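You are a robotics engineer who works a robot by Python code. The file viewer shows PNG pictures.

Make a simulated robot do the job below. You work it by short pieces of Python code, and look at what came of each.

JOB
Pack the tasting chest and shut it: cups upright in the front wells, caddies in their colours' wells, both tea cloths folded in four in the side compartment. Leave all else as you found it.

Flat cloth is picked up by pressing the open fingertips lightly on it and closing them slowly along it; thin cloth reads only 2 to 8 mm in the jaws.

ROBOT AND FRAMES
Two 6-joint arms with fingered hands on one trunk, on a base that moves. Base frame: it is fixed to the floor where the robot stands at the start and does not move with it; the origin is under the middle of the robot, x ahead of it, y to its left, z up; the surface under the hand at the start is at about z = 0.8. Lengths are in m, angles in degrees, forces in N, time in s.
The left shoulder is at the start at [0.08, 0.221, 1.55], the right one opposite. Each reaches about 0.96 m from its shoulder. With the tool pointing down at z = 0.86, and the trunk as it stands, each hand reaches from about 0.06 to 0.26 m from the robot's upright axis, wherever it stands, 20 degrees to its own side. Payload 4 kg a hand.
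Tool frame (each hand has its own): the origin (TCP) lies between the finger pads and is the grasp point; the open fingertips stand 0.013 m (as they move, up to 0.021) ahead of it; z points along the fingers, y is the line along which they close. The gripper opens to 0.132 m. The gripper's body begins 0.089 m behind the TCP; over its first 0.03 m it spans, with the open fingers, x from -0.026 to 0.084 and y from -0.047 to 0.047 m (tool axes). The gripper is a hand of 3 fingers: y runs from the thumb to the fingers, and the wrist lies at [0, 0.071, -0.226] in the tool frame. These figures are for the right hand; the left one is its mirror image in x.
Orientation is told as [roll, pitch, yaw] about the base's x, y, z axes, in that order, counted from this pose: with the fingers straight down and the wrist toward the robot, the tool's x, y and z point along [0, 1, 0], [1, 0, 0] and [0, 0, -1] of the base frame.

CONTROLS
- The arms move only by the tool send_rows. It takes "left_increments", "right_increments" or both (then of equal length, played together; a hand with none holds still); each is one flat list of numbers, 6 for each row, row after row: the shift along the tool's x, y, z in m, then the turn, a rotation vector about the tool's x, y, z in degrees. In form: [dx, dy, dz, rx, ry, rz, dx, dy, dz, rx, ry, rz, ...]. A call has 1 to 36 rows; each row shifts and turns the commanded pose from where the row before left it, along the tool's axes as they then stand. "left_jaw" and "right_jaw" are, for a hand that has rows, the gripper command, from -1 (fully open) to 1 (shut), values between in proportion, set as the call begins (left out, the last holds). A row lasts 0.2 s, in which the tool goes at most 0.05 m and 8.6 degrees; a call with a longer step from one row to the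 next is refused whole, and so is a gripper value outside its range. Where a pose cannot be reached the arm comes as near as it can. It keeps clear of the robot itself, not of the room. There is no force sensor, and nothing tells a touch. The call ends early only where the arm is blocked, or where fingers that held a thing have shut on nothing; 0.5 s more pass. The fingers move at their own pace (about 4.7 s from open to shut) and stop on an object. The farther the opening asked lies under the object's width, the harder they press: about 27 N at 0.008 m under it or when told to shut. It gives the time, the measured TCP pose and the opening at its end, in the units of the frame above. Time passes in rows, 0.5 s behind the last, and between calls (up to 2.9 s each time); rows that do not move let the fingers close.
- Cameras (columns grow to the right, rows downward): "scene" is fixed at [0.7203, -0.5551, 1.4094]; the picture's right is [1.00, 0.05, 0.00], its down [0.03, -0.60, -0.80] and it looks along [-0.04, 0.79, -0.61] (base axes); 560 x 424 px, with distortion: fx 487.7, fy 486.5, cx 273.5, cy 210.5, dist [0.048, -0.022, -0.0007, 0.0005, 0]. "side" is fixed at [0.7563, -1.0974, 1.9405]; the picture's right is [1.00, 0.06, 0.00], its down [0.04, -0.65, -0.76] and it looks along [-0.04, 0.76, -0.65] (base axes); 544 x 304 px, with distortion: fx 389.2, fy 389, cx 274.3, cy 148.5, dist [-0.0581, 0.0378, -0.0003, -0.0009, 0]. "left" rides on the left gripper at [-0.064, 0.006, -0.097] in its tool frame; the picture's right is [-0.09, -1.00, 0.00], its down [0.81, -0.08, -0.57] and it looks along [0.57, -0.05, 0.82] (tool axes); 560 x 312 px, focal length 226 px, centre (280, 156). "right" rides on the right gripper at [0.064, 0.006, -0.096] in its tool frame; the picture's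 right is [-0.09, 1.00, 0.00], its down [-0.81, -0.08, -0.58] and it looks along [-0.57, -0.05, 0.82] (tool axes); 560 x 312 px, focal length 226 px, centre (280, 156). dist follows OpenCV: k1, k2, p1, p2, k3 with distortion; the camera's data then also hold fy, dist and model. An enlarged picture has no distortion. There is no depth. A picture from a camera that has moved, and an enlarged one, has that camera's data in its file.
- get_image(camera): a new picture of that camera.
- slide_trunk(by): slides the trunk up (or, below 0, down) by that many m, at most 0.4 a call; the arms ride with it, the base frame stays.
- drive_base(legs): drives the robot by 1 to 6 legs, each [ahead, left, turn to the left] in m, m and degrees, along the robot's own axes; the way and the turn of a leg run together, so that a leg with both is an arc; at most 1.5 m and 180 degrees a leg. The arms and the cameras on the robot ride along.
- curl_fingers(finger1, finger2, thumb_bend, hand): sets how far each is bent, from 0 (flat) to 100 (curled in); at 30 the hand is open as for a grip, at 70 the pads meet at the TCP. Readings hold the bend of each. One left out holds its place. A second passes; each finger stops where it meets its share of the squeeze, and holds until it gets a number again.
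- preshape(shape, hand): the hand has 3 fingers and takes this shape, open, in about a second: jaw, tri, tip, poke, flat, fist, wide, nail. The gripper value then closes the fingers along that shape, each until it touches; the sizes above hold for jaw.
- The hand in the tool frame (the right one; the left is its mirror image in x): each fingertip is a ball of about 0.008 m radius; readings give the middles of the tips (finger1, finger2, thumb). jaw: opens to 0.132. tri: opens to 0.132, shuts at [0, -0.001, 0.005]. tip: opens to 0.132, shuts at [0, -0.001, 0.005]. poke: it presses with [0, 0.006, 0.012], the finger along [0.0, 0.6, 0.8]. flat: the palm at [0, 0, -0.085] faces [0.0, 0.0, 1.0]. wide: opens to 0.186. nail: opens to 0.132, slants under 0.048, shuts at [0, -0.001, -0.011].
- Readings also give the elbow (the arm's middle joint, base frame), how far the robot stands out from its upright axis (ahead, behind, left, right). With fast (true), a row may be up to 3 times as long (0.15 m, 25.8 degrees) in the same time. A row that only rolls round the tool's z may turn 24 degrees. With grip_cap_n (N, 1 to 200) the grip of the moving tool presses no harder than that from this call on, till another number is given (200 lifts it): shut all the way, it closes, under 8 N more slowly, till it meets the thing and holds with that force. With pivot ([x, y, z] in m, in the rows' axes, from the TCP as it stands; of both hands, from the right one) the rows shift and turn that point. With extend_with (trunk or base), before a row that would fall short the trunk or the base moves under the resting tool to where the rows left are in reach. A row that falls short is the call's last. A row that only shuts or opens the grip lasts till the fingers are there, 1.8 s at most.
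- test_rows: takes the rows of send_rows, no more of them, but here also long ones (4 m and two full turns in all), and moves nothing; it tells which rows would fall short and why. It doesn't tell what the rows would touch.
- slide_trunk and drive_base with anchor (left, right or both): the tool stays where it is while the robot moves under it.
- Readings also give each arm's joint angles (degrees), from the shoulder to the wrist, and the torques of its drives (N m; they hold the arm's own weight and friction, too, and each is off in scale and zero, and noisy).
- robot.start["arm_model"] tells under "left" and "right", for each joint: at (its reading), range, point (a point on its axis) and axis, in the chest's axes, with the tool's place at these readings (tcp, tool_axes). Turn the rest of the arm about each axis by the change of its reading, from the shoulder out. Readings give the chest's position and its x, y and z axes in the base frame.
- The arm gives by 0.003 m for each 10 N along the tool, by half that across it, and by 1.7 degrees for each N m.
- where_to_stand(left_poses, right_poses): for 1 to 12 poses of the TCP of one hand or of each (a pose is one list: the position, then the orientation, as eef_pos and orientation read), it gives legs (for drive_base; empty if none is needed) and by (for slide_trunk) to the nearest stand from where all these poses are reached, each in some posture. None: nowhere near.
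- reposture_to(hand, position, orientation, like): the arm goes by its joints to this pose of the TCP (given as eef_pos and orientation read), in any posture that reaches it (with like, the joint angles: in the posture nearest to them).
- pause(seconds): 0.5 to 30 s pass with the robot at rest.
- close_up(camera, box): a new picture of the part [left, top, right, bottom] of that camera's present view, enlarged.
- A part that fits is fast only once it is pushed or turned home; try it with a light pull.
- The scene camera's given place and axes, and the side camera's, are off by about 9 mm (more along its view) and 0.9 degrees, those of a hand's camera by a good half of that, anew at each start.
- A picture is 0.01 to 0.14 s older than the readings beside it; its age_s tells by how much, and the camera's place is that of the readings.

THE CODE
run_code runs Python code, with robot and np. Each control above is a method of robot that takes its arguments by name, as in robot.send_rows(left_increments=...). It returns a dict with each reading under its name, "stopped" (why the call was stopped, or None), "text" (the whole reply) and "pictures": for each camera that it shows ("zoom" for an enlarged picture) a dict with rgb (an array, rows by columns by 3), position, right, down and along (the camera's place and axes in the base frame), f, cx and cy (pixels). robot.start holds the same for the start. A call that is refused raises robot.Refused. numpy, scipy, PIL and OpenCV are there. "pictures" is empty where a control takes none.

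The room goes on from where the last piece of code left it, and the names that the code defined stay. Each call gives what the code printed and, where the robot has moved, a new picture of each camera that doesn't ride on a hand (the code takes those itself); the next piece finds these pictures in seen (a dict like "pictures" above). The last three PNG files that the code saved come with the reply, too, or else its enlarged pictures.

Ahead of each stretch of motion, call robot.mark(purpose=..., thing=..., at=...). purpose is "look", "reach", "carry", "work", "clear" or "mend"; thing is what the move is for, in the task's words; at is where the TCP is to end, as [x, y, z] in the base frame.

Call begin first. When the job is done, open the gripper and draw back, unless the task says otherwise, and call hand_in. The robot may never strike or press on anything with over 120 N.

Request:
begin()

```text
The code runs in /workdir/runs/start0.
clock: 0.0
left_eef_pos: [0.7288, 0.221, 1.0648]
left_orientation: [0.0, -28.6, 0.0]
left_finger_gap: 0.1318
left_shape: jaw
left_bend: [30.0, 30.0, 30.0]
left_fingertips: [[-0.0136, 0.0745, 0.0053], [0.0119, 0.0741, 0.0039], [-0.0004, -0.0753, 0.0042]]
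left_joint angles: [0.0, 36.7, 0.0, 64.2, 0.0, -112.1, 0.0]
left_joint torques: [0.76, 19.27, 1.16, 8.41, -0.2, 0.15, 0.25]
left_elbow: [0.335, 0.221, 1.272]
right_eef_pos: [0.6758, -0.0984, 1.0621]
right_orientation: [0.1, 0.1, 0.1]
right_finger_gap: 0.1318
right_shape: jaw
right_bend: [30.0, 30.0, 30.0]
right_fingertips: [[0.0116, 0.0732, 0.0054], [-0.0122, 0.0741, 0.005], [-0.0002, -0.0752, 0.0044]]
right_joint angles: [-10.4, 62.5, 0.0, 13.4, 7.4, -115.2, 11.1]
right_joint torques: [2.43, 22.01, -0.74, 5.31, 0.27, -0.4, -0.17]
right_elbow: [0.424, -0.157, 1.41]
trunk travel left (down, up): [-0.802, 0.038]
robot x, y, heading: [0.0008, 0.0001, 0.2]
stands out: [0.81, 0.29, 0.29, 0.3]
chest position: [0.0061, 0.0006, 1.5494]
chest axes: [[1.0, 0.0, -0.004], [0.0, 1.0, -0.0004], [0.004, 0.0004, 1.0]]
at 0 s; pictures: scene, side
```

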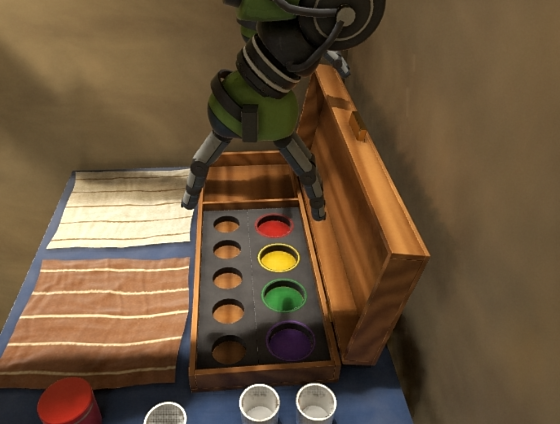

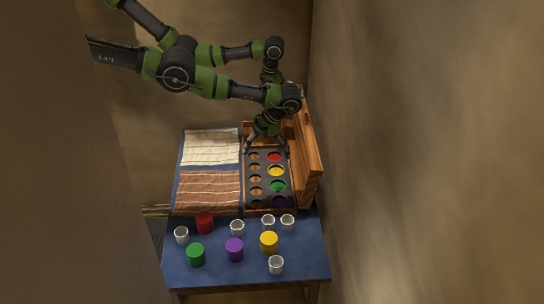

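```python
import json
from PIL import Image
def desc(d,ind=0):
    for k,v in d.items():
        if isinstance(v,dict):
            print(' '*ind+str(k)); desc(v,ind+2)
        elif isinstance(v,np.ndarray) and v.size>20: print(' '*ind+str(k),v.shape)
        elif k!='text': print(' '*ind+str(k),v)
desc(robot.start)
def save(p,name,scale=1):
    im=Image.fromarray(np.asarray(p['rgb']).astype(np.uint8))
    if scale!=1: im=im.resize((int(im.width*scale),int(im.height*scale)),Image.LANCZOS)
    im.save(name)
r=robot.close_up(camera='side',box=[150,195,340,300]); z1=r['pictures']['zoom']; save(z1,'a.png')
desc(r)
r=robot.get_image(camera='left'); pl0=r['pictures']['left']; save(pl0,'b.png',2)
r=robot.get_image(camera='right'); pr0=r['pictures']['right']; save(pr0,'c.png',2)
```

```text
stopped None
clock 0.0
left_eef_pos [0.7288, 0.221, 1.0648]
left_orientation [0.0, -28.6, 0.0]
left_finger_gap 0.1318
left_shape jaw
left_bend [30.0, 30.0, 30.0]
left_fingertips [[-0.0136, 0.0745, 0.0053], [0.0119, 0.0741, 0.0039], [-0.0004, -0.0753, 0.0042]]
left_joint angles [0.0, 36.7, 0.0, 64.2, 0.0, -112.1, 0.0]
left_joint torques [0.76, 19.27, 1.16, 8.41, -0.2, 0.15, 0.25]
left_elbow [0.335, 0.221, 1.272]
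right_eef_pos [0.6758, -0.0984, 1.0621]
right_orientation [0.1, 0.1, 0.1]
right_finger_gap 0.1318
right_shape jaw
right_bend [30.0, 30.0, 30.0]
right_fingertips [[0.0116, 0.0732, 0.0054], [-0.0122, 0.0741, 0.005], [-0.0002, -0.0752, 0.0044]]
right_joint angles [-10.4, 62.5, 0.0, 13.4, 7.4, -115.2, 11.1]
right_joint torques [2.43, 22.01, -0.74, 5.31, 0.27, -0.4, -0.17]
right_elbow [0.424, -0.157, 1.41]
trunk travel left (down, up) [-0.802, 0.038]
robot x, y, heading [0.0008, 0.0001, 0.2]
stands out [0.81, 0.29, 0.29, 0.3]
chest position [0.0061, 0.0006, 1.5494]
chest axes [[1.0, 0.0, -0.004], [0.0, 1.0, -0.0004], [0.004, 0.0004, 1.0]]
pictures
  scene
    position [ 0.7203 -0.5551  1.4094]
    right [0.9985 0.0546 0.    ]
    down [ 0.0331 -0.605  -0.7956]
    along [-0.0434  0.7944 -0.6059]
    f 487.7
    cx 273.5
    cy 210.5
    fy 486.5
    dist [ 0.048  -0.022  -0.0007  0.0005  0.    ]
    model radial
    age_s 0.044
    rgb (424, 560, 3)
  right
    position [ 0.6821 -0.0349  1.1581]
    right [ 0.996  -0.0897 -0.0032]
    down [-0.0716 -0.8158  0.5738]
    along [-0.0541 -0.5713 -0.819 ]
    f 225.8
    cx 280.0
    cy 156.0
    age_s 0.031
    rgb (312, 560, 3)
  left
    position [0.6876 0.1575 1.1522]
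    right [-0.8748 -0.0932 -0.4756]
    down [-0.3418  0.8142  0.4692]
    along [ 0.3434  0.5731 -0.7441]
    f 225.8
    cx 280.0
    cy 156.0
    age_s 0.03
    rgb (312, 560, 3)
  side
    position [ 0.7563 -1.0974  1.9405]
    right [0.9983 0.0584 0.    ]
    down [ 0.0382 -0.6531 -0.7563]
    along [-0.0442  0.755  -0.6542]
    f 389.2
    cx 274.3
    cy 148.5
    fy 389.0
    dist [-0.0581  0.0378 -0.0003 -0.0009  0.    ]
    model radial
    age_s 0.038
    rgb (304, 544, 3)
arm_model
  left
    at [-0.01, 36.74, 0.0, 64.24, 0.02, -112.14, -0.01]
    range [[-107.0, 107.0], [-66.0, 124.0], [0.0, 0.0], [2.0, 147.0], [-164.0, 164.0], [-115.0, 115.0], [-172.0, 172.0]]
    point [[0.0734, 0.2202, 0.1041], [0.0739, 0.2203, 0.0005], [0.1415, 0.2203, -0.0894], [0.3297, 0.2203, -0.2762], [0.4444, 0.2203, -0.2922], [0.6726, 0.2202, -0.247], [0.6593, 0.2202, -0.3157]]
    axis [[-0.004, -0.0004, 1.0], [-0.0002, -1.0, -0.0004], [0.0, 0.0, 0.0], [-0.0002, -1.0, -0.0004], [-0.9809, 0.0003, -0.1944], [-0.0003, -1.0, 0.0], [0.1897, -0.0001, 0.9818]]
    slides [False, False, False, False, False, False, False]
    tcp [0.7204, 0.2202, -0.4786]
    tool_axes [[0.0004, 1.0, 0.0], [0.8741, -0.0003, 0.4858], [0.4858, -0.0002, -0.8741]]
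  right
    at [-10.43, 62.54, 0.0, 13.43, 7.35, -115.19, 11.05]
    range [[-107.0, 107.0], [-66.0, 124.0], [0.0, 0.0], [2.0, 147.0], [-164.0, 164.0], [-115.0, 115.0], [-172.0, 172.0]]
    point [[0.0734, -0.2214, 0.104], [0.0739, -0.2214, 0.0004], [0.1722, -0.2033, -0.0511], [0.4189, -0.1579, -0.1375], [0.5145, -0.1403, -0.2004], [0.7366, -0.0995, -0.2559], [0.692, -0.0995, -0.3098]]
    axis [[0.004, 0.0004, -1.0], [0.1811, -0.9835, 0.0004], [0.0, 0.0, 0.0], [0.1811, -0.9835, 0.0004], [0.9551, 0.1758, -0.2386], [0.1496, -0.981, -0.1239], [-0.638, 0.0, -0.77]]
    slides [False, False, False, False, False, False, False]
    tcp [0.6673, -0.0992, -0.482]
    tool_axes [[-0.002, 1.0, 0.0017], [1.0, 0.002, 0.0062], [0.0062, 0.0017, -1.0]]
stopped None
2.83 times; it has an f, cx and cy of its own 
pictures
  zoom
    position [ 0.7563 -1.0974  1.9405]
    right [0.9983 0.0584 0.    ]
    down [ 0.0382 -0.6531 -0.7563]
    along [-0.0442  0.755  -0.6542]
    f 1101.8
    cx 355.8
    cy -129.7
    age_s 0.038
    rgb (307, 544, 3)
at 0 s; pictures: a.png, b.png, c.png
```

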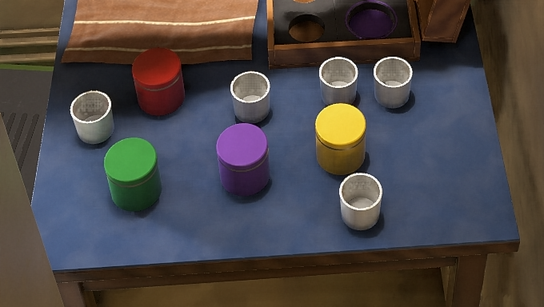

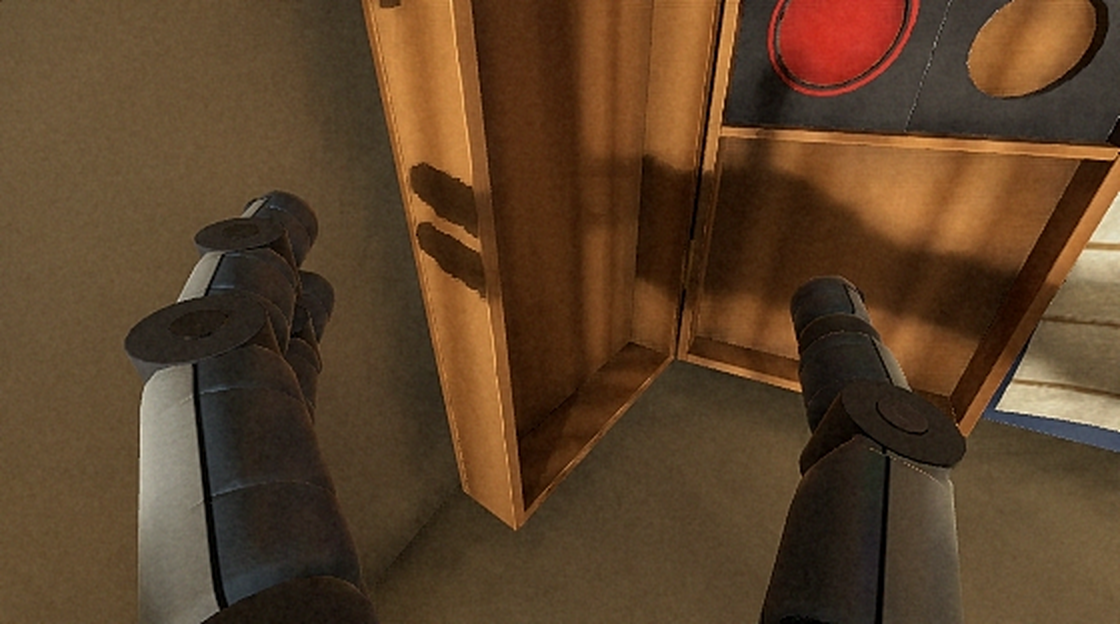

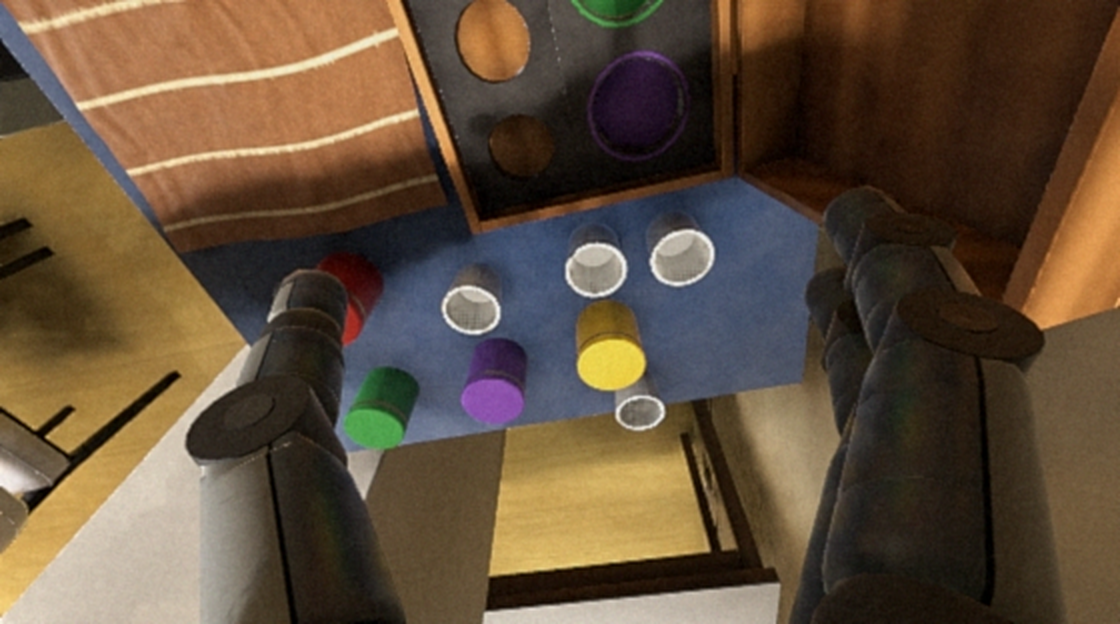

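```python
Z={}
def zoom(cam,box,name=None,scale=2):
    r=robot.close_up(camera=cam,box=box); p=r['pictures']['zoom']
    if name: 
        save(p,name+'.png',scale); Z[name]=p
    return p
zoom('scene',[170,140,450,400],'a')
zoom('scene',[0,150,230,400],'b')
zoom('side',[150,70,340,230],'c')
for k in Z: print(k,Z[k]['rgb'].shape,Z[k]['f'],Z[k]['cx'],Z[k]['cy'])
```

```text
a (420, 560, 3) 789.9 221.6 114.1
b (420, 560, 3) 821.5 481.8 101.9
c (307, 544, 3) 741.9 328.2 150.5
at 0 s; pictures: a.png, b.png, c.png
```

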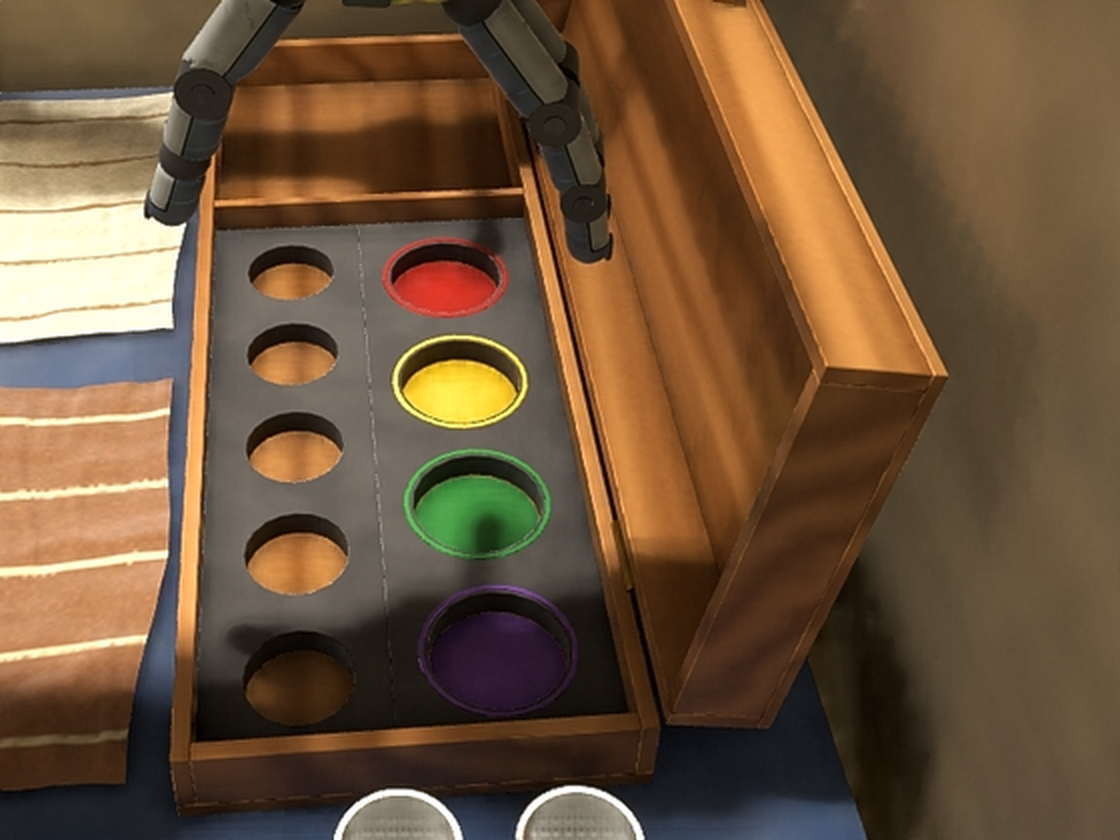

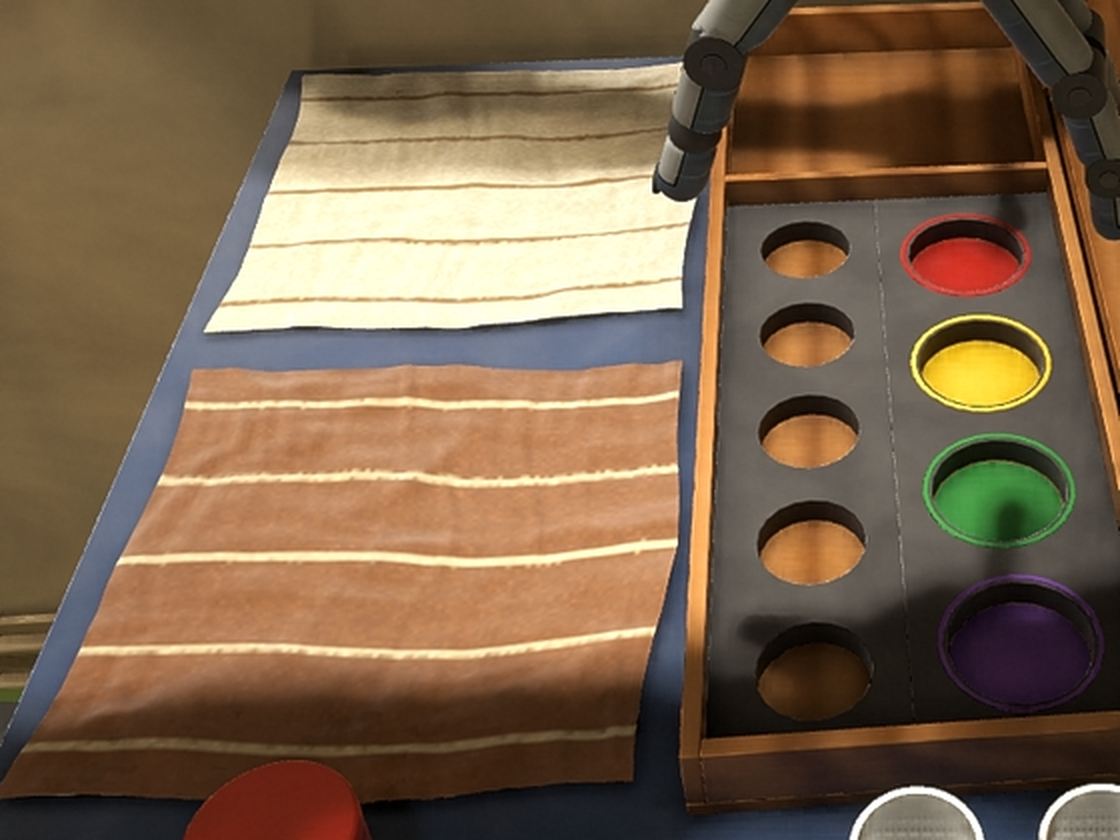

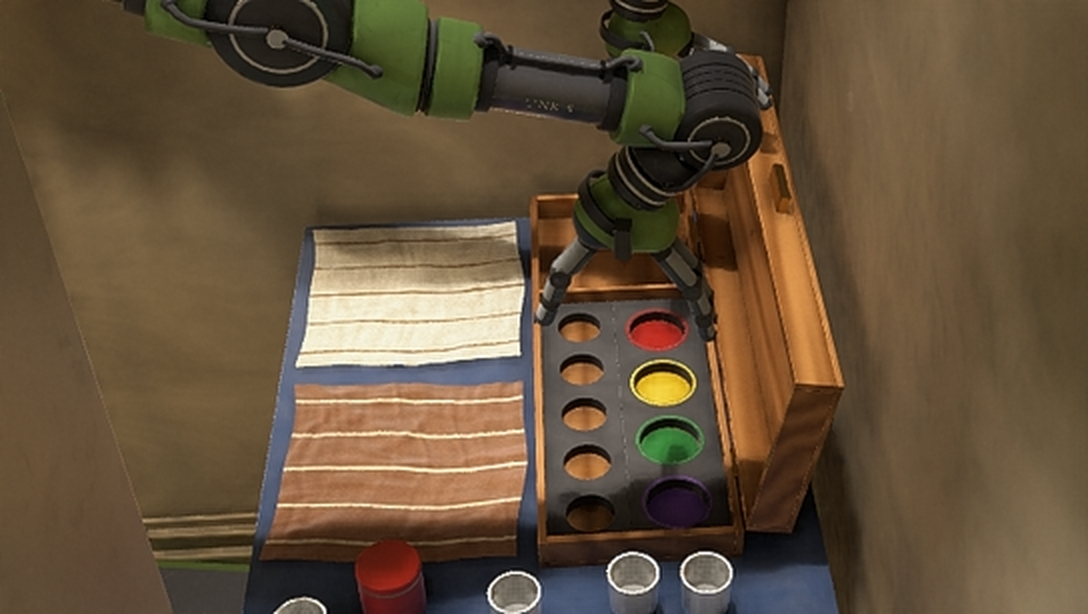

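```python
import cv2
from scipy.spatial.transform import Rotation as Rot
from scipy.optimize import least_squares
def camR(p): return np.array([p['right'],p['down'],p['along']],float)
def proj(p,X):
    X=np.atleast_2d(X); c=(X-np.array(p['position']))@camR(p).T
    x=c[:,0]/c[:,2]; y=c[:,1]/c[:,2]
    if p.get('dist') is not None:
        k1,k2,p1,p2,k3=p['dist']; r2=x*x+y*y; s=1+k1*r2+k2*r2*r2+k3*r2**3
        x,y=x*s+2*p1*x*y+p2*(r2+2*x*x), y*s+p1*(r2+2*y*y)+2*p2*x*y
    return np.stack([x*p['f']+p['cx'],y*p.get('fy',p['f'])+p['cy']],1)
def ray(p,uv):
    uv=np.array(uv,float)
    if p.get('dist') is not None:
        K=np.array([[p['f'],0,p['cx']],[0,p.get('fy',p['f']),p['cy']],[0,0,1]])
        x,y=cv2.undistortPoints(uv.reshape(1,1,2),K,np.array(p['dist'],float)).ravel()
    else: x=(uv[0]-p['cx'])/p['f']; y=(uv[1]-p['cy'])/p.get('fy',p['f'])
    d=camR(p).T@np.array([x,y,1.]); return np.array(p['position'],float),d/np.linalg.norm(d)
def onz(p,uv,z):
    o,d=ray(p,uv); return o+d*(z-o[2])/d[2]
def tri(obs):
    A=np.zeros((3,3));b=np.zeros(3)
    for p,uv in obs:
        o,d=ray(p,uv); M=np.eye(3)-np.outer(d,d); A+=M;b+=M@o
    X=np.linalg.solve(A,b); return X,[np.round(proj(p,X)[0]-uv,1) for p,uv in obs]
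np.set_printoptions(precision=4,suppress=True,linewidth=160)
Z0=dict(Z)
Z0['R1']=zoom('right',[140,90,400,236],'a')
Z0['R2']=zoom('right',[180,0,400,124],'b')
Z0['S1']=zoom('side',[160,200,310,285],'c')
for k in Z0: print(k,Z0[k]['rgb'].shape,Z0[k]['f'],Z0[k]['cx'],Z0[k]['cy'],Z0[k].get('dist'))
```

```text
a (420, 560, 3) 789.9 221.6 114.1 None
b (420, 560, 3) 821.5 481.8 101.9 None
c (307, 544, 3) 741.9 328.2 150.5 None
R1 (312, 560, 3) 482.6 301.4 141.0 None
R2 (312, 560, 3) 568.2 254.8 392.5 None
S1 (307, 544, 3) 1384.2 413.0 -183.6 None
at 0 s; pictures: a.png, b.png, c.png
```

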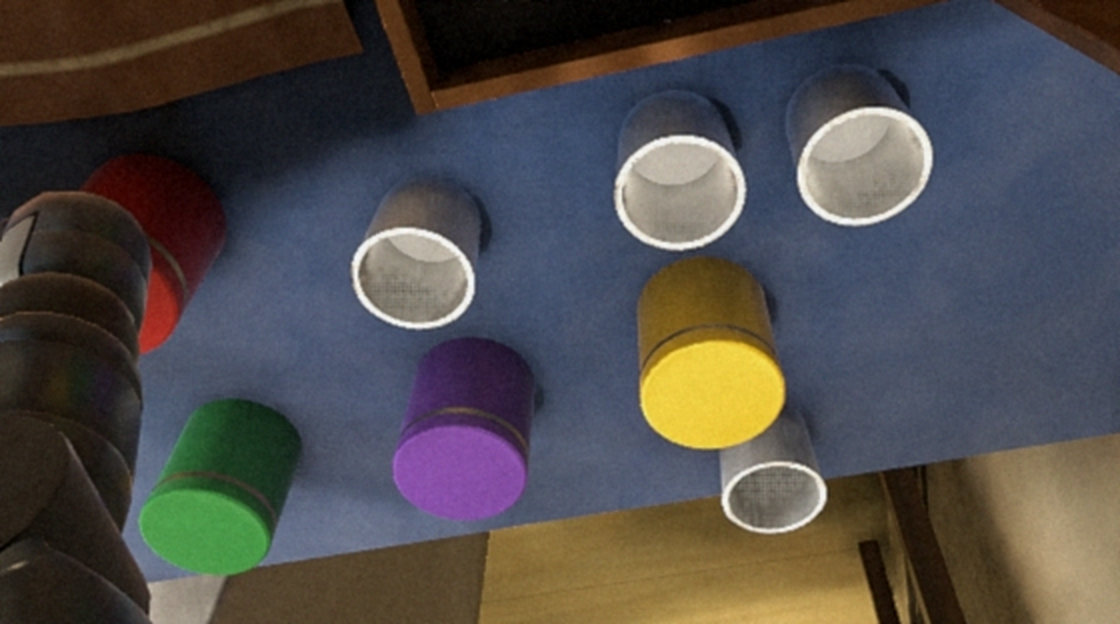

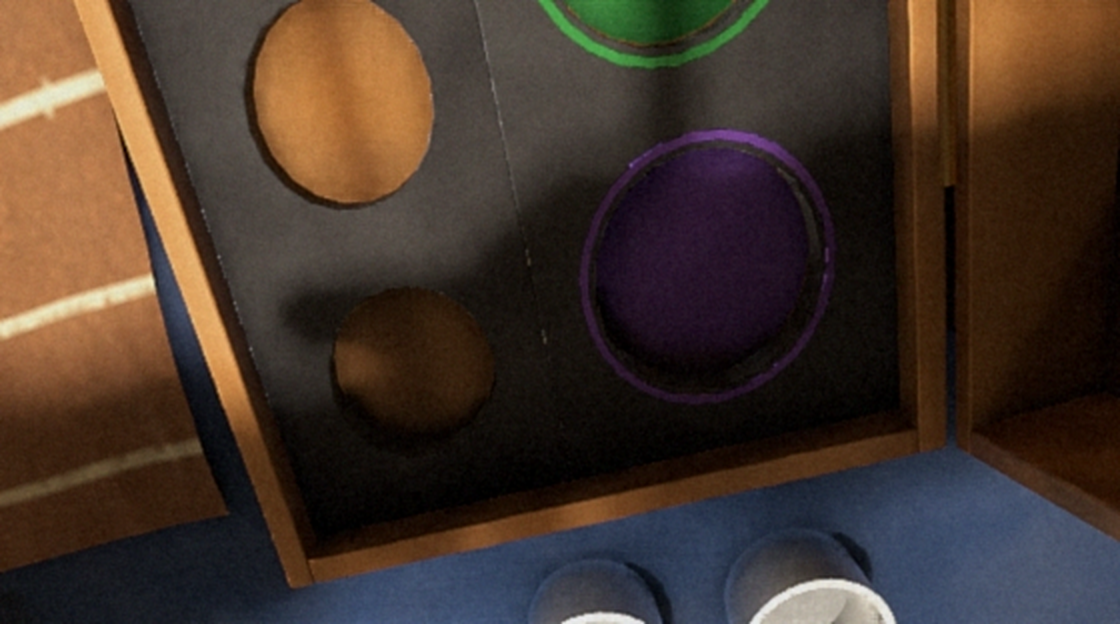

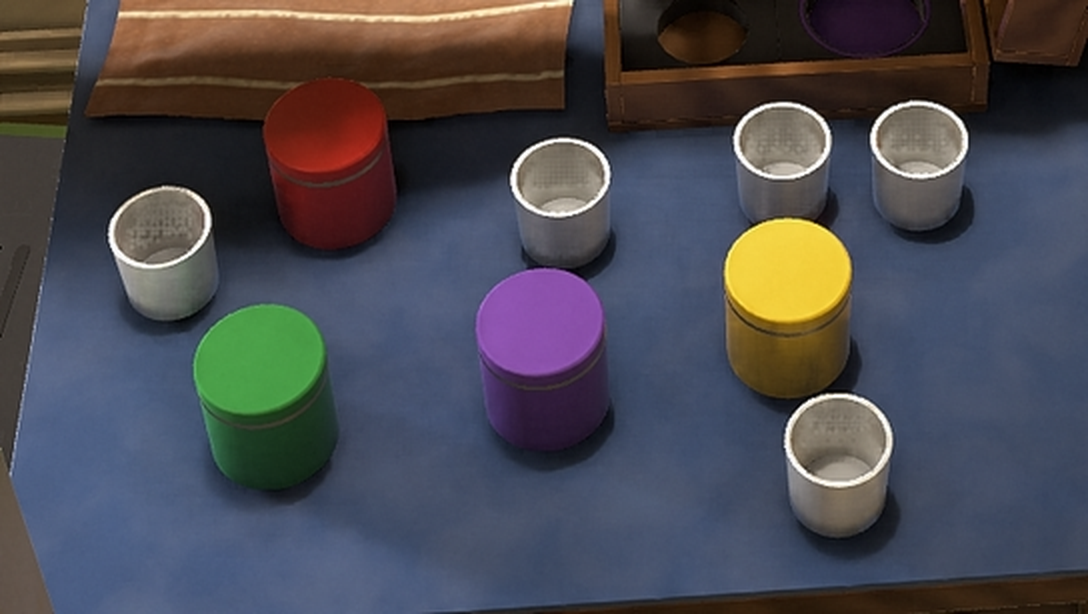

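```python
Z0['L']=pl0; Z0['R']=pr0
def h(uv,s=2): return (np.array(uv,float)+0.5)/s-0.5
F={
'ch_nf_top':dict(a=(171,762),S1=(606,86),R2=(289,588)),
'ch_nb_top':dict(a=(660,726),S1=(990,61),R2=(946,447)),
'br_corner':dict(b=(632,781),S1=(565,108),R2=(229,515)),
'purple_w':dict(a=(497,651),R2=(707,266),c=(676,503)),
'cupB':dict(S1=(560,175),R1=(413,278)),
'cupC':dict(S1=(782,140),R1=(680,192)),
'cupD':dict(S1=(919,138),R1=(864,166)),
'cupE':dict(S1=(838,441),R1=(774,497)),
'green':dict(S1=(261,360),R1=(205,530)),
'purple':dict(S1=(541,323),R1=(460,472)),
'yellow':dict(S1=(788,271),R1=(712,396)),
'lid_n_out':dict(a=(947,377),c=(845,388)),
'lid_n_in':dict(a=(822,370),c=(795,386)),
'lid_n_hinge':dict(a=(668,724),R2=(958,447),S1=(993,61)),
'div_b':dict(a=(524,188),L=(722,138)),
'div_f':dict(a=(215,200),L=(1110,158)),
}
for k,v in F.items():
    X,e=tri([(Z0[c],h(uv)) for c,uv in v.items()]); print(k,X,e)
Z0['L1']=zoom('left',[280,0,560,230],'a')
Z0['A2']=zoom('scene',[270,40,440,200],'b')
Z0['C2']=zoom('side',[220,70,330,160],'c')
```

```text
ch_nf_top [ 0.5917 -0.1796  0.8358] [array([5.5, 6. ]), array([ 2.6, -2.9]), array([-12.3,   1. ])]
ch_nb_top [ 0.7897 -0.152   0.8391] [array([0.7, 4.2]), array([ 3.8, -4.4]), array([-8.7,  1.4])]
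br_corner [ 0.5668 -0.1677  0.8009] [array([7.1, 5.8]), array([ 2.5, -2.1]), array([-13.9,   1.2])]
purple_w [ 0.7222 -0.1025  0.8192] [array([2.6, 4.5]), array([-13.3,   2.5]), array([ 2.4, -2.4])]
cupB [ 0.5799 -0.2473  0.8414] [array([5.3, 1.5]), array([-7. ,  0.9])]
cupC [ 0.688  -0.2173  0.8416] [array([ 5.5, -0.1]), array([-7.4,  1.1])]
cupD [ 0.7561 -0.2118  0.8427] [array([ 5.1, -1. ]), array([-7.4,  1.2])]
cupE [ 0.7253 -0.3871  0.8412] [array([ 5.9, -0.4]), array([-5.7,  0.6])]
green [ 0.458 -0.372  0.855] [array([4.5, 2.4]), array([-5.4,  1.1])]
purple [ 0.5842 -0.3436  0.8554] [array([5.2, 1.3]), array([-5.7,  0.9])]
yellow [ 0.6969 -0.307   0.8565] [array([ 5.4, -0.1]), array([-6.1,  0.8])]
lid_n_out [ 0.8625 -0.1754  1.0595] [array([1.6, 8.9]), array([-0.5, -3.3])]
lid_n_in [ 0.8183 -0.1925  1.0759] [array([2.2, 9.3]), array([-0.7, -3.4])]
lid_n_hinge [ 0.7923 -0.152   0.8402] [array([-0.1,  4.6]), array([-9.5,  1.7]), array([ 4.8, -4.9])]
div_b [0.7292 0.2186 0.8528] [array([ 2.3, -0.4]), array([2.5, 0.2])]
div_f [0.5523 0.1959 0.8479] [array([8.3, 3.3]), array([15.4,  4.2])]
at 0 s; pictures: a.png, b.png, c.png
```

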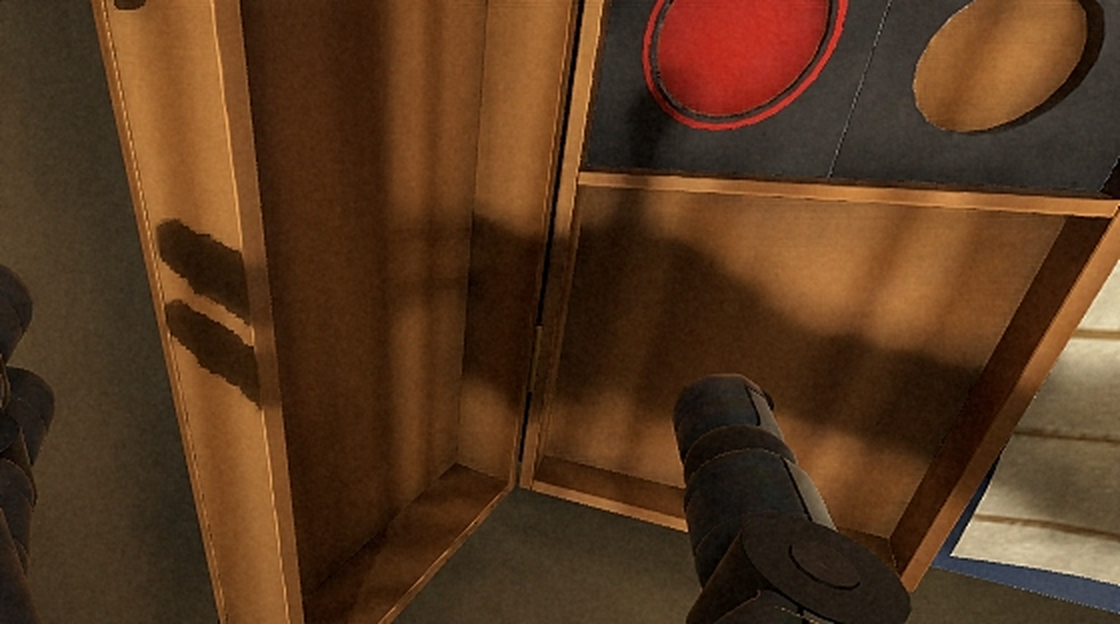

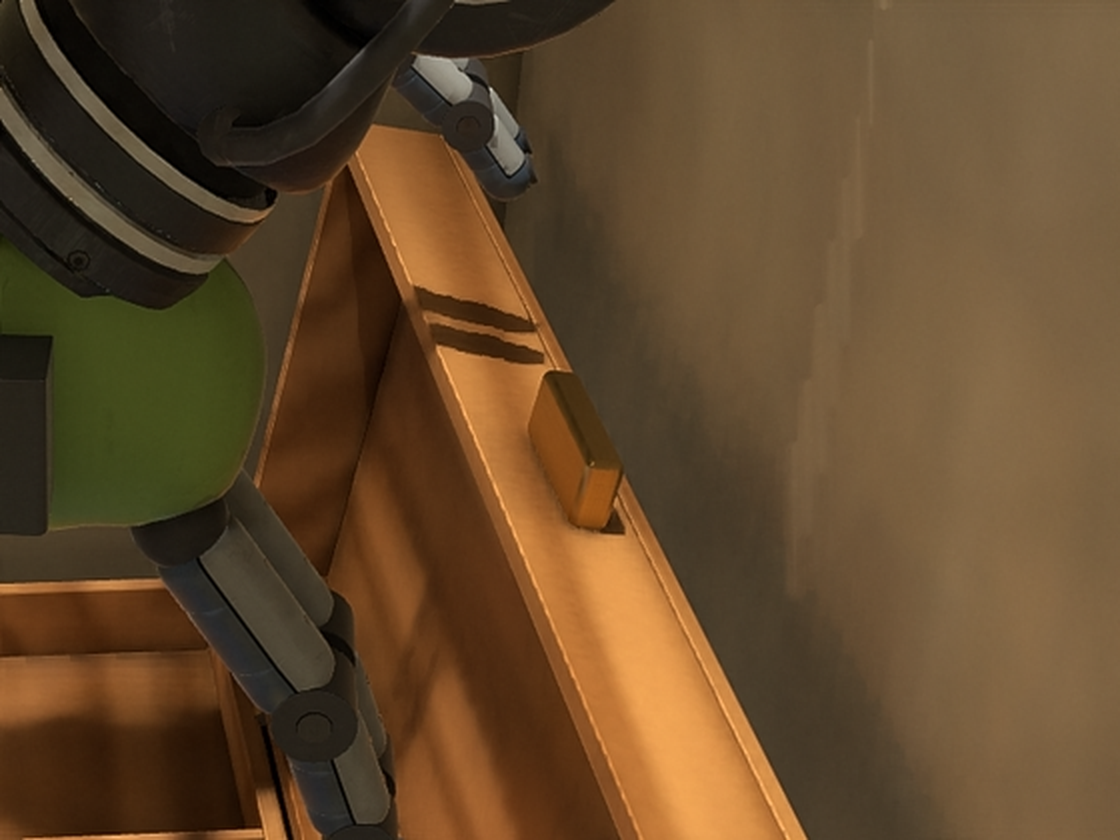

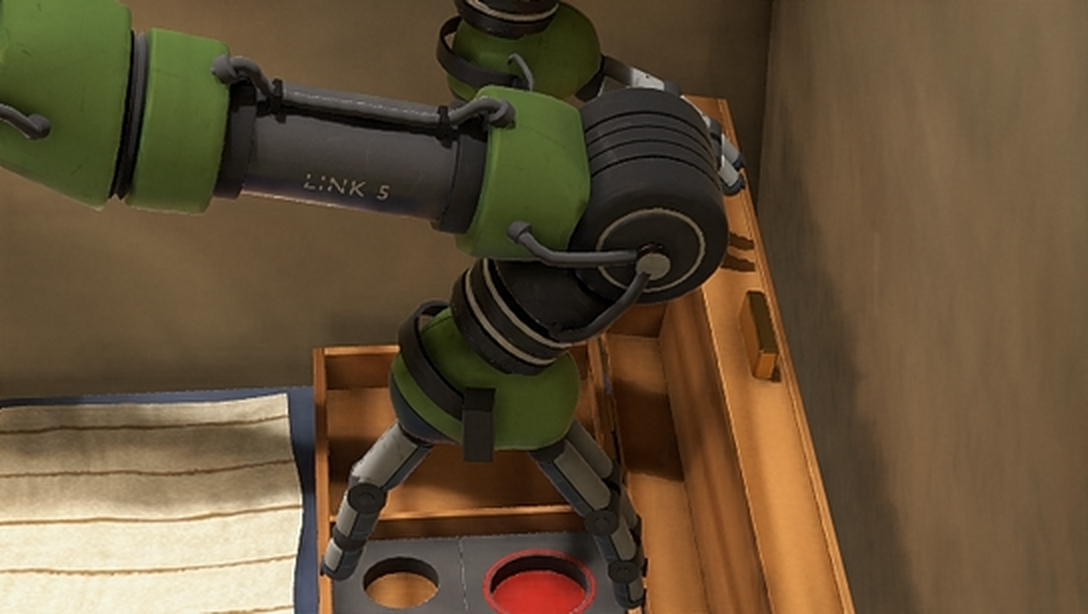

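```python
Z0['side']=robot.start['pictures']['side']; Z0['scene']=robot.start['pictures']['scene']
save(Z0['side'],'a.png',2)
Z0['R3']=zoom('right',[0,120,330,312],'b')
Z0['R4']=zoom('right',[0,0,260,146],'c')
for cam,uv in [('side',(85,35)),('side',(168,303)),('R',h((245,348))),('R',h((5,585))),('R',h((385,450))),('R',h((365,500))),('R',h((505,430))),('R',h((485,620)))]:
    o,d=ray(Z0[cam],uv); print(cam,o,d,np.degrees(np.arctan2(d[1],d[0])))
for uv in [(184,129),(162,252),(166,289),(331,279),(316,200)]:
    print(uv,onz(Z0['side'],uv,0.8))
```

```text
side [ 0.7563 -1.0974  1.9405] [-0.4748  0.7971 -0.3732] 120.78051112619036
side [ 0.7563 -1.0974  1.9405] [-0.2737  0.4283 -0.8612] 122.57832138740795
R [ 0.6821 -0.0349  1.1581] [-0.6181 -0.4685 -0.6312] -142.8355885045329
R [ 0.6821 -0.0349  1.1581] [-0.7796 -0.562  -0.2764] -144.2159588209606
R [ 0.6821 -0.0349  1.1581] [-0.4151 -0.7037 -0.5766] -120.53596565927457
R [ 0.6821 -0.0349  1.1581] [-0.4416 -0.7471 -0.4968] -120.58958986700762
R [ 0.6821 -0.0349  1.1581] [-0.1875 -0.7424 -0.6432] -104.1757726016168
R [ 0.6821 -0.0349  1.1581] [-0.2206 -0.9103 -0.3502] -103.619334425334
(184, 129) [0.2412 0.3356 0.8   ]
(162, 252) [ 0.325  -0.3484  0.8   ]
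(166, 289) [ 0.3753 -0.4842  0.8   ]
(331, 279) [ 0.9009 -0.4171  0.8   ]
(316, 200) [ 0.8592 -0.0777  0.8   ]
at 0 s; pictures: a.png, b.png, c.png
```

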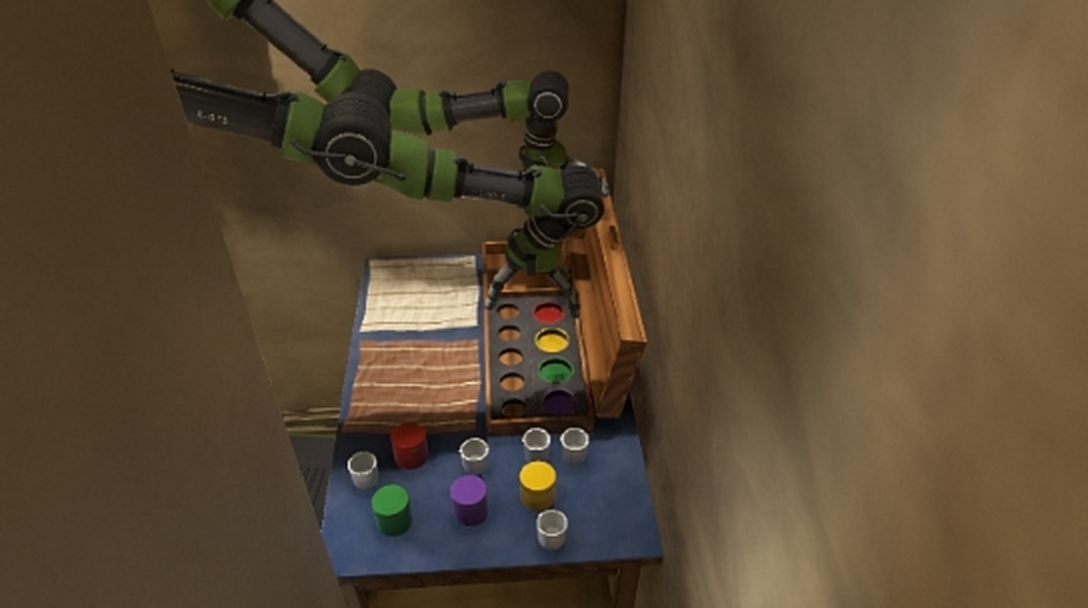

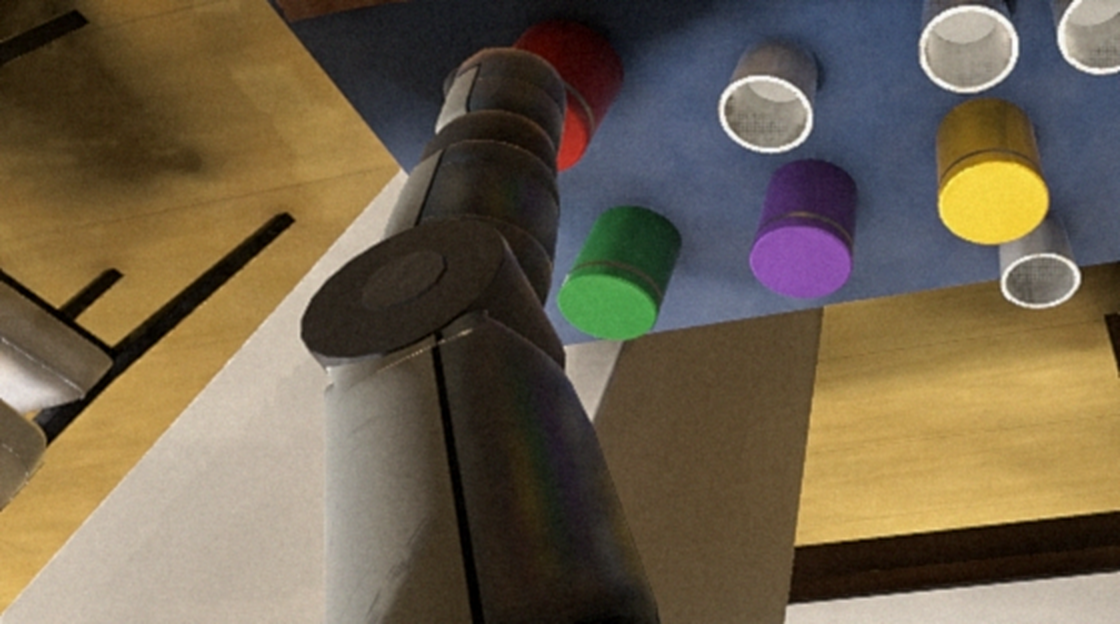

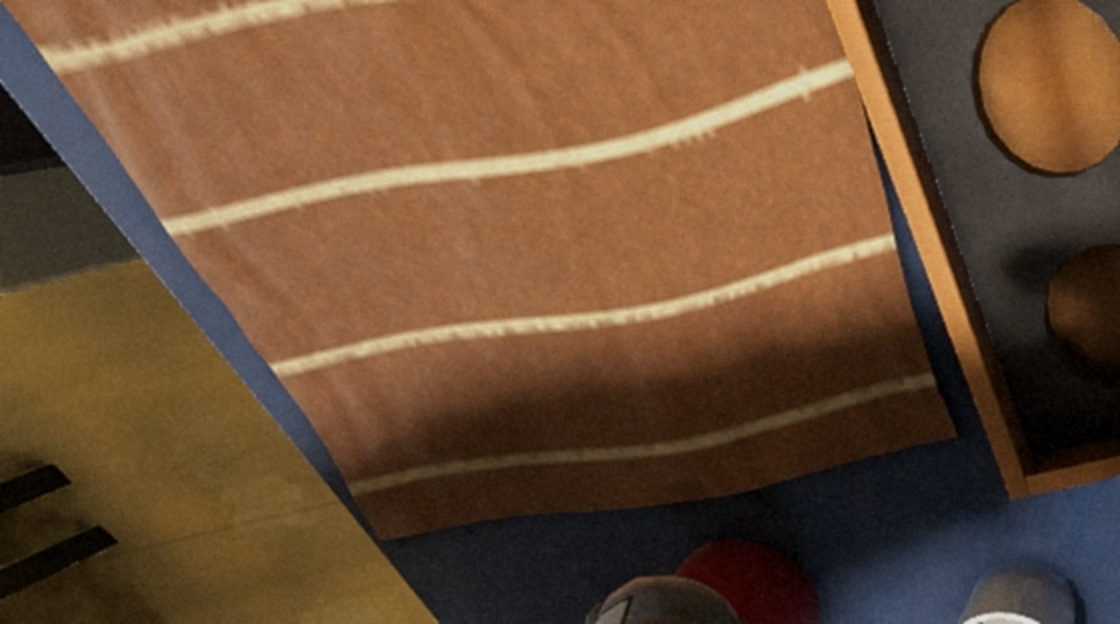

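```python
CAMOF=dict(a='scene',b='scene',A2='scene',scene='scene',c='side',S1='side',C2='side',side='side',R='right',R1='right',R2='right',R3='right',R4='right',L='left',L1='left')
def corr(p,c):
    # c: 3 shift in cam axes, 3 rotvec in cam axes (rad)
    q=dict(p); R=camR(p); q['position']=np.array(p['position'])+R.T@c[:3]
    R2=Rot.from_rotvec(c[3:]).as_matrix().T@R
    q['right'],q['down'],q['along']=R2; return q
def Rori(o):
    R0=np.array([[0,1,0],[1,0,0],[0,0,-1.]]).T
    return Rot.from_euler('xyz',o,degrees=True).as_matrix()@R0
S=robot.start
def tips(st,hand):
    return np.array(st[hand+'_eef_pos'])+np.array(st[hand+'_fingertips'])@Rori(st[hand+'_orientation']).T
print(tips(S,'right'),tips(S,'left'))
for n in ['a','C2','R','L']:
    print(n,(proj(Z0[n],np.vstack([tips(S,'right'),tips(S,'left')]))+.5)*2-.5)
names=['x0','y0','yaw','zt','D','W','H','t','vd0','vd1','ang','LH','gap']
x0=np.array([0.59,-0.18,np.radians(7.5),0.8,0.2,0.55,0.037,0.008,0.37,0.376,np.radians(100),0.04,0.002])
def chest(P,u,v,z):
    c,s=np.cos(P['yaw']),np.sin(P['yaw']); return np.array([P['x0']+c*u-s*v,P['y0']+s*u+c*v,P['zt']+z])
def lidpt(P,d,v,hh,ang=None):
    a=P['ang'] if ang is None else ang
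    return chest(P,P['D']+P['gap']-d*np.cos(a)+hh*np.sin(a),v,P['H']+d*np.sin(a)+hh*np.cos(a))
CH=[(lambda P:chest(P,0,0,P['H']),dict(a=(171,762),S1=(606,86),R2=(289,588),R4=(1010,498))),
(lambda P:chest(P,0,0,0),dict(a=(179,813),S1=(610,131))),
(lambda P:chest(P,P['D'],0,P['H']),dict(a=(660,726),S1=(990,61),R2=(946,447))),
(lambda P:chest(P,P['D'],0,0),dict(a=(653,773),S1=(986,109))),
(lambda P:chest(P,0,P['W'],P['H']),dict(C2=(314,348),c=(531,197))),
(lambda P:chest(P,P['D'],P['W'],P['H']),dict(L1=(519,486))),
(lambda P:chest(P,P['t'],P['t'],P['H']),dict(a=(192,745),R2=(306,558),S1=(621,70))),
(lambda P:chest(P,P['D']-P['t'],P['t'],P['H']),dict(a=(638,712),R2=(918,429),S1=(973,53))),
(lambda P:chest(P,P['t'],P['vd0'],P['H']),dict(a=(215,207),L1=(1115,202))),
(lambda P:chest(P,P['t'],P['vd1'],P['H']),dict(a=(215,200),L1=(1109,216))),
(lambda P:chest(P,P['D']-P['t'],P['vd0'],P['H']),dict(a=(524,195),L1=(579,172))),
(lambda P:chest(P,P['D']-P['t'],P['vd1'],P['H']),dict(a=(523,188),L1=(577,184))),
(lambda P:lidpt(P,P['D'],0,P['LH']),dict(a=(947,377),c=(845,388))),
(lambda P:lidpt(P,P['D'],0,0),dict(a=(822,370),c=(795,386))),
(lambda P:lidpt(P,0,0,0),dict(a=(668,724),R2=(958,447),S1=(993,61))),
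(lambda P:lidpt(P,0,0,P['LH']),dict(a=(769,728),S1=(1079,65))),
(lambda P:lidpt(P,P['D'],P['W'],0),dict(L=(516,529))),
(lambda P:lidpt(P,P['D'],P['W'],P['LH']),dict(L=(463,490),C2=(727,98))),
]
FREE={k:F[k] for k in ['purple_w','cupB','cupC','cupD','cupE','green','purple','yellow']}
FREE['red_w']=dict(a=(445,277),c=(656,330),C2=(539,585))
FLAT={'br_nb':dict(b=(632,781),S1=(565,108),R2=(229,515),R4=(957,438)),
      'br_nf':dict(S1=(85,116),R4=(382,540),c=(260,559)),
      'wh_fb':dict(C2=(287,394),L1=(951,556),c=(515,222))}
FIX=[(tips(S,'right')[2],dict(a=(173,200),C2=(339,563))),(tips(S,'right')[1],dict(a=(588,241),C2=(628,592))),(tips(S,'left')[0],dict(A2=(509,175)))]
cams=['scene','side','right','left']
sig={'scene':[.005,.005,.008]+[np.radians(.55)]*3,'side':[.005,.005,.008]+[np.radians(.55)]*3,'right':[.003,.003,.004]+[np.radians(.33)]*3,'left':[.003,.003,.004]+[np.radians(.33)]*3}
def unpack(x):
    P=dict(zip(names,x[:13])); C={c:x[13+6*i:19+6*i] for i,c in enumerate(cams)}; k=37
    Fr={n:x[k+3*i:k+3*i+3] for i,n in enumerate(FREE)}; k+=3*len(FREE)
    for i,n in enumerate(FLAT): Fr[n]=np.array([x[k+2*i],x[k+2*i+1],P['zt']+0.002])
    return P,C,Fr
def res(x,pr=False):
    P,C,Fr=unpack(x); Q={n:corr(Z0[n],C[CAMOF[n]]) for n in Z0}; r=[]
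    for X,ob,s in [(f(P),ob,1) for f,ob in CH]+[(Fr[n],ob,1) for n,ob in {**FREE,**FLAT}.items()]+[(X,ob,1.5) for X,ob in FIX]:
        e={n:proj(Q[n],X)[0]-h(uv) for n,uv in ob.items()}
        for v in e.values(): r+=list(v/s)
        if pr: print(X,{n:np.round(v,1).tolist() for n,v in e.items()})
    for c in cams: r+=list(C[c]/sig[c])
    return np.array(r)
xi=np.concatenate([x0,np.zeros(24)]+[tri([(Z0[c],h(uv)) for c,uv in v.items()])[0] for v in FREE.values()]+[tri([(Z0[c],h(uv)) for c,uv in v.items()])[0][:2] for v in FLAT.values()])
sol=least_squares(res,xi,loss='soft_l1',x_scale=0.01); res(sol.x,True); P,C,Fr=unpack(sol.x)
print({k:round(v,4) for k,v in P.items()},np.degrees(P['yaw']),np.degrees(P['ang']))
for c in cams: print(c,C[c][:3],np.degrees(C[c][3:]))
print(np.sqrt(np.diag(np.linalg.inv(sol.jac.T@sol.jac)))[:13])
```

```text
[[ 0.749  -0.0867  1.0566]
 [ 0.7499 -0.1105  1.0569]
 [ 0.6006 -0.0987  1.0578]] [[0.7967 0.2074 1.0958]
 [0.7957 0.2329 1.0968]
 [0.6647 0.2206 1.0251]]
a [[ 590.1661  223.9393]
 [ 594.1275  263.2968]
 [ 186.3392  227.7162]
 [ 678.8799 -188.5491]
 [ 673.9073 -210.1251]
 [ 419.2747  -78.1026]]
C2 [[641.1717 552.5024]
 [641.6796 583.359 ]
 [346.9106 555.0601]
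 [740.1154 171.3287]
 [738.5078 145.9263]
 [515.111  251.5379]]
R [[ 856.7834  226.3738]
 [ 836.0272  307.8779]
 [ 284.6204  313.8541]
 [ 113.5264 1478.1099]
 [ 190.247  1397.226 ]
 [1059.0854 3862.1002]]
L [[ 422.879  2817.1925]
 [ 444.353  2406.1256]
 [ -53.8281 1258.7666]
 [ 254.0545  215.7908]
 [ 280.7282  306.7839]
 [ 834.6905  310.8574]]
[ 0.5947 -0.1801  0.8374] {'a': [-0.0, -0.4], 'S1': [-0.3, -1.0], 'R2': [0.5, -0.1], 'R4': [0.2, 0.7]}
[ 0.5947 -0.1801  0.8006] {'a': [0.2, -0.0], 'S1': [-0.7, -0.7]}
[ 0.7926 -0.1526  0.8374] {'a': [0.0, 0.1], 'S1': [-0.4, 0.7], 'R2': [0.7, 0.5]}
[ 0.7926 -0.1526  0.8006] {'a': [-0.5, 2.5], 'S1': [0.1, -0.5]}
[0.5175 0.3762 0.8374] {'C2': [0.0, -0.1], 'c': [-0.1, -0.6]}
[0.7154 0.4037 0.8374] {'L1': [-0.7, 0.6]}
[ 0.6016 -0.1709  0.8374] {'a': [0.0, -1.3], 'R2': [0.2, 0.4], 'S1': [-0.1, 0.5]}
[ 0.7835 -0.1457  0.8374] {'a': [-0.5, -0.6], 'R2': [0.0, -1.1], 'S1': [-0.5, -0.8]}
[0.5515 0.1901 0.8374] {'a': [-0.1, 0.1], 'L1': [1.3, 0.0]}
[0.5508 0.195  0.8374] {'a': [0.0, 1.1], 'L1': [-0.0, 0.4]}
[0.7334 0.2153 0.8374] {'a': [0.0, -0.8], 'L1': [-0.8, 0.3]}
[0.7327 0.2203 0.8374] {'a': [0.0, 0.2], 'L1': [-0.6, -0.1]}
[ 0.8736 -0.1414  1.0266] {'a': [-0.4, 0.8], 'c': [-0.4, -0.4]}
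[ 0.8293 -0.1475  1.0343] {'a': [0.2, -0.6], 'c': [0.1, -1.2]}
[ 0.7955 -0.1522  0.8374] {'a': [-0.4, 0.9], 'R2': [-0.1, -0.6], 'S1': [0.9, 0.5]}
[ 0.8398 -0.1461  0.8297] {'a': [0.8, 0.7], 'S1': [-0.1, 1.0]}
[0.7521 0.4087 1.0343] {'L': [0.4, -0.1]}
[0.7964 0.4149 1.0266] {'L': [0.4, -0.7], 'C2': [-0.1, 0.8]}
[ 0.7256 -0.1021  0.8162] {'a': [0.7, -0.2], 'R2': [-0.6, 0.1], 'c': [0.8, 0.3]}
[ 0.581  -0.2466  0.8457] {'S1': [0.5, 0.1], 'R1': [-0.4, 0.0]}
[ 0.6893 -0.2165  0.8447] {'S1': [0.4, 0.0], 'R1': [-0.3, 0.0]}
[ 0.7578 -0.211   0.8449] {'S1': [-0.0, 0.0], 'R1': [0.0, -0.0]}
[ 0.7272 -0.3876  0.8439] {'S1': [0.2, -0.0], 'R1': [-0.2, 0.0]}
[ 0.4591 -0.3719  0.8594] {'S1': [-0.1, -0.1], 'R1': [0.1, -0.0]}
[ 0.5853 -0.3434  0.8592] {'S1': [0.0, 0.0], 'R1': [-0.0, 0.0]}
[ 0.6984 -0.3068  0.8595] {'S1': [-0.1, 0.0], 'R1': [0.1, -0.0]}
[0.6882 0.1709 0.807 ] {'a': [-0.3, -0.1], 'c': [0.5, -0.5], 'C2': [0.1, 0.3]}
[ 0.5701 -0.1684  0.8026] {'b': [0.9, -0.4], 'S1': [-0.0, -0.3], 'R2': [-0.7, 0.5], 'R4': [0.2, 0.2]}
[ 0.3191 -0.1913  0.8026] {'S1': [0.1, 0.6], 'R4': [-0.0, -0.8], 'c': [-0.2, 0.9]}
[0.4972 0.3678 0.8026] {'C2': [-0.2, -0.4], 'L1': [0.0, -0.3], 'c': [0.2, -0.4]}
[ 0.6006 -0.0987  1.0578] {'a': [-1.2, 1.0], 'C2': [-0.4, -0.2]}
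[ 0.7499 -0.1105  1.0569] {'a': [0.5, -0.6], 'C2': [1.2, 0.2]}
[0.7967 0.2074 1.0958] {'A2': [-0.5, -0.8]}
{'x0': np.float64(0.5947), 'y0': np.float64(-0.1801), 'yaw': np.float64(0.1379), 'zt': np.float64(0.8006), 'D': np.float64(0.1998), 'W': np.float64(0.5616), 'H': np.float64(0.0368), 't': np.float64(0.0081), 'vd0': np.float64(0.3726), 'vd1': np.float64(0.3776), 'ang': np.float64(1.7423), 'LH': np.float64(0.0453), 'gap': np.float64(0.0029)} 7.9002225631109235 99.8285485153041
scene [-0.0027  0.0058  0.0139] [-0.298   0.5979 -0.2489]
side [ 0.0027 -0.0008 -0.0111] [ 0.1548  0.1065 -0.3135]
right [-0.0035  0.0015 -0.0042] [-0.0898 -0.0913 -0.265 ]
left [ 0.0002  0.0027 -0.0065] [0.0228 0.2937 0.0386]
[0.0014 0.0024 0.0028 0.0036 0.0016 0.0042 0.0009 0.0003 0.0027 0.0028 0.0048 0.0007 0.0005]
at 0 s; pictures: none, as the robot has not moved
```

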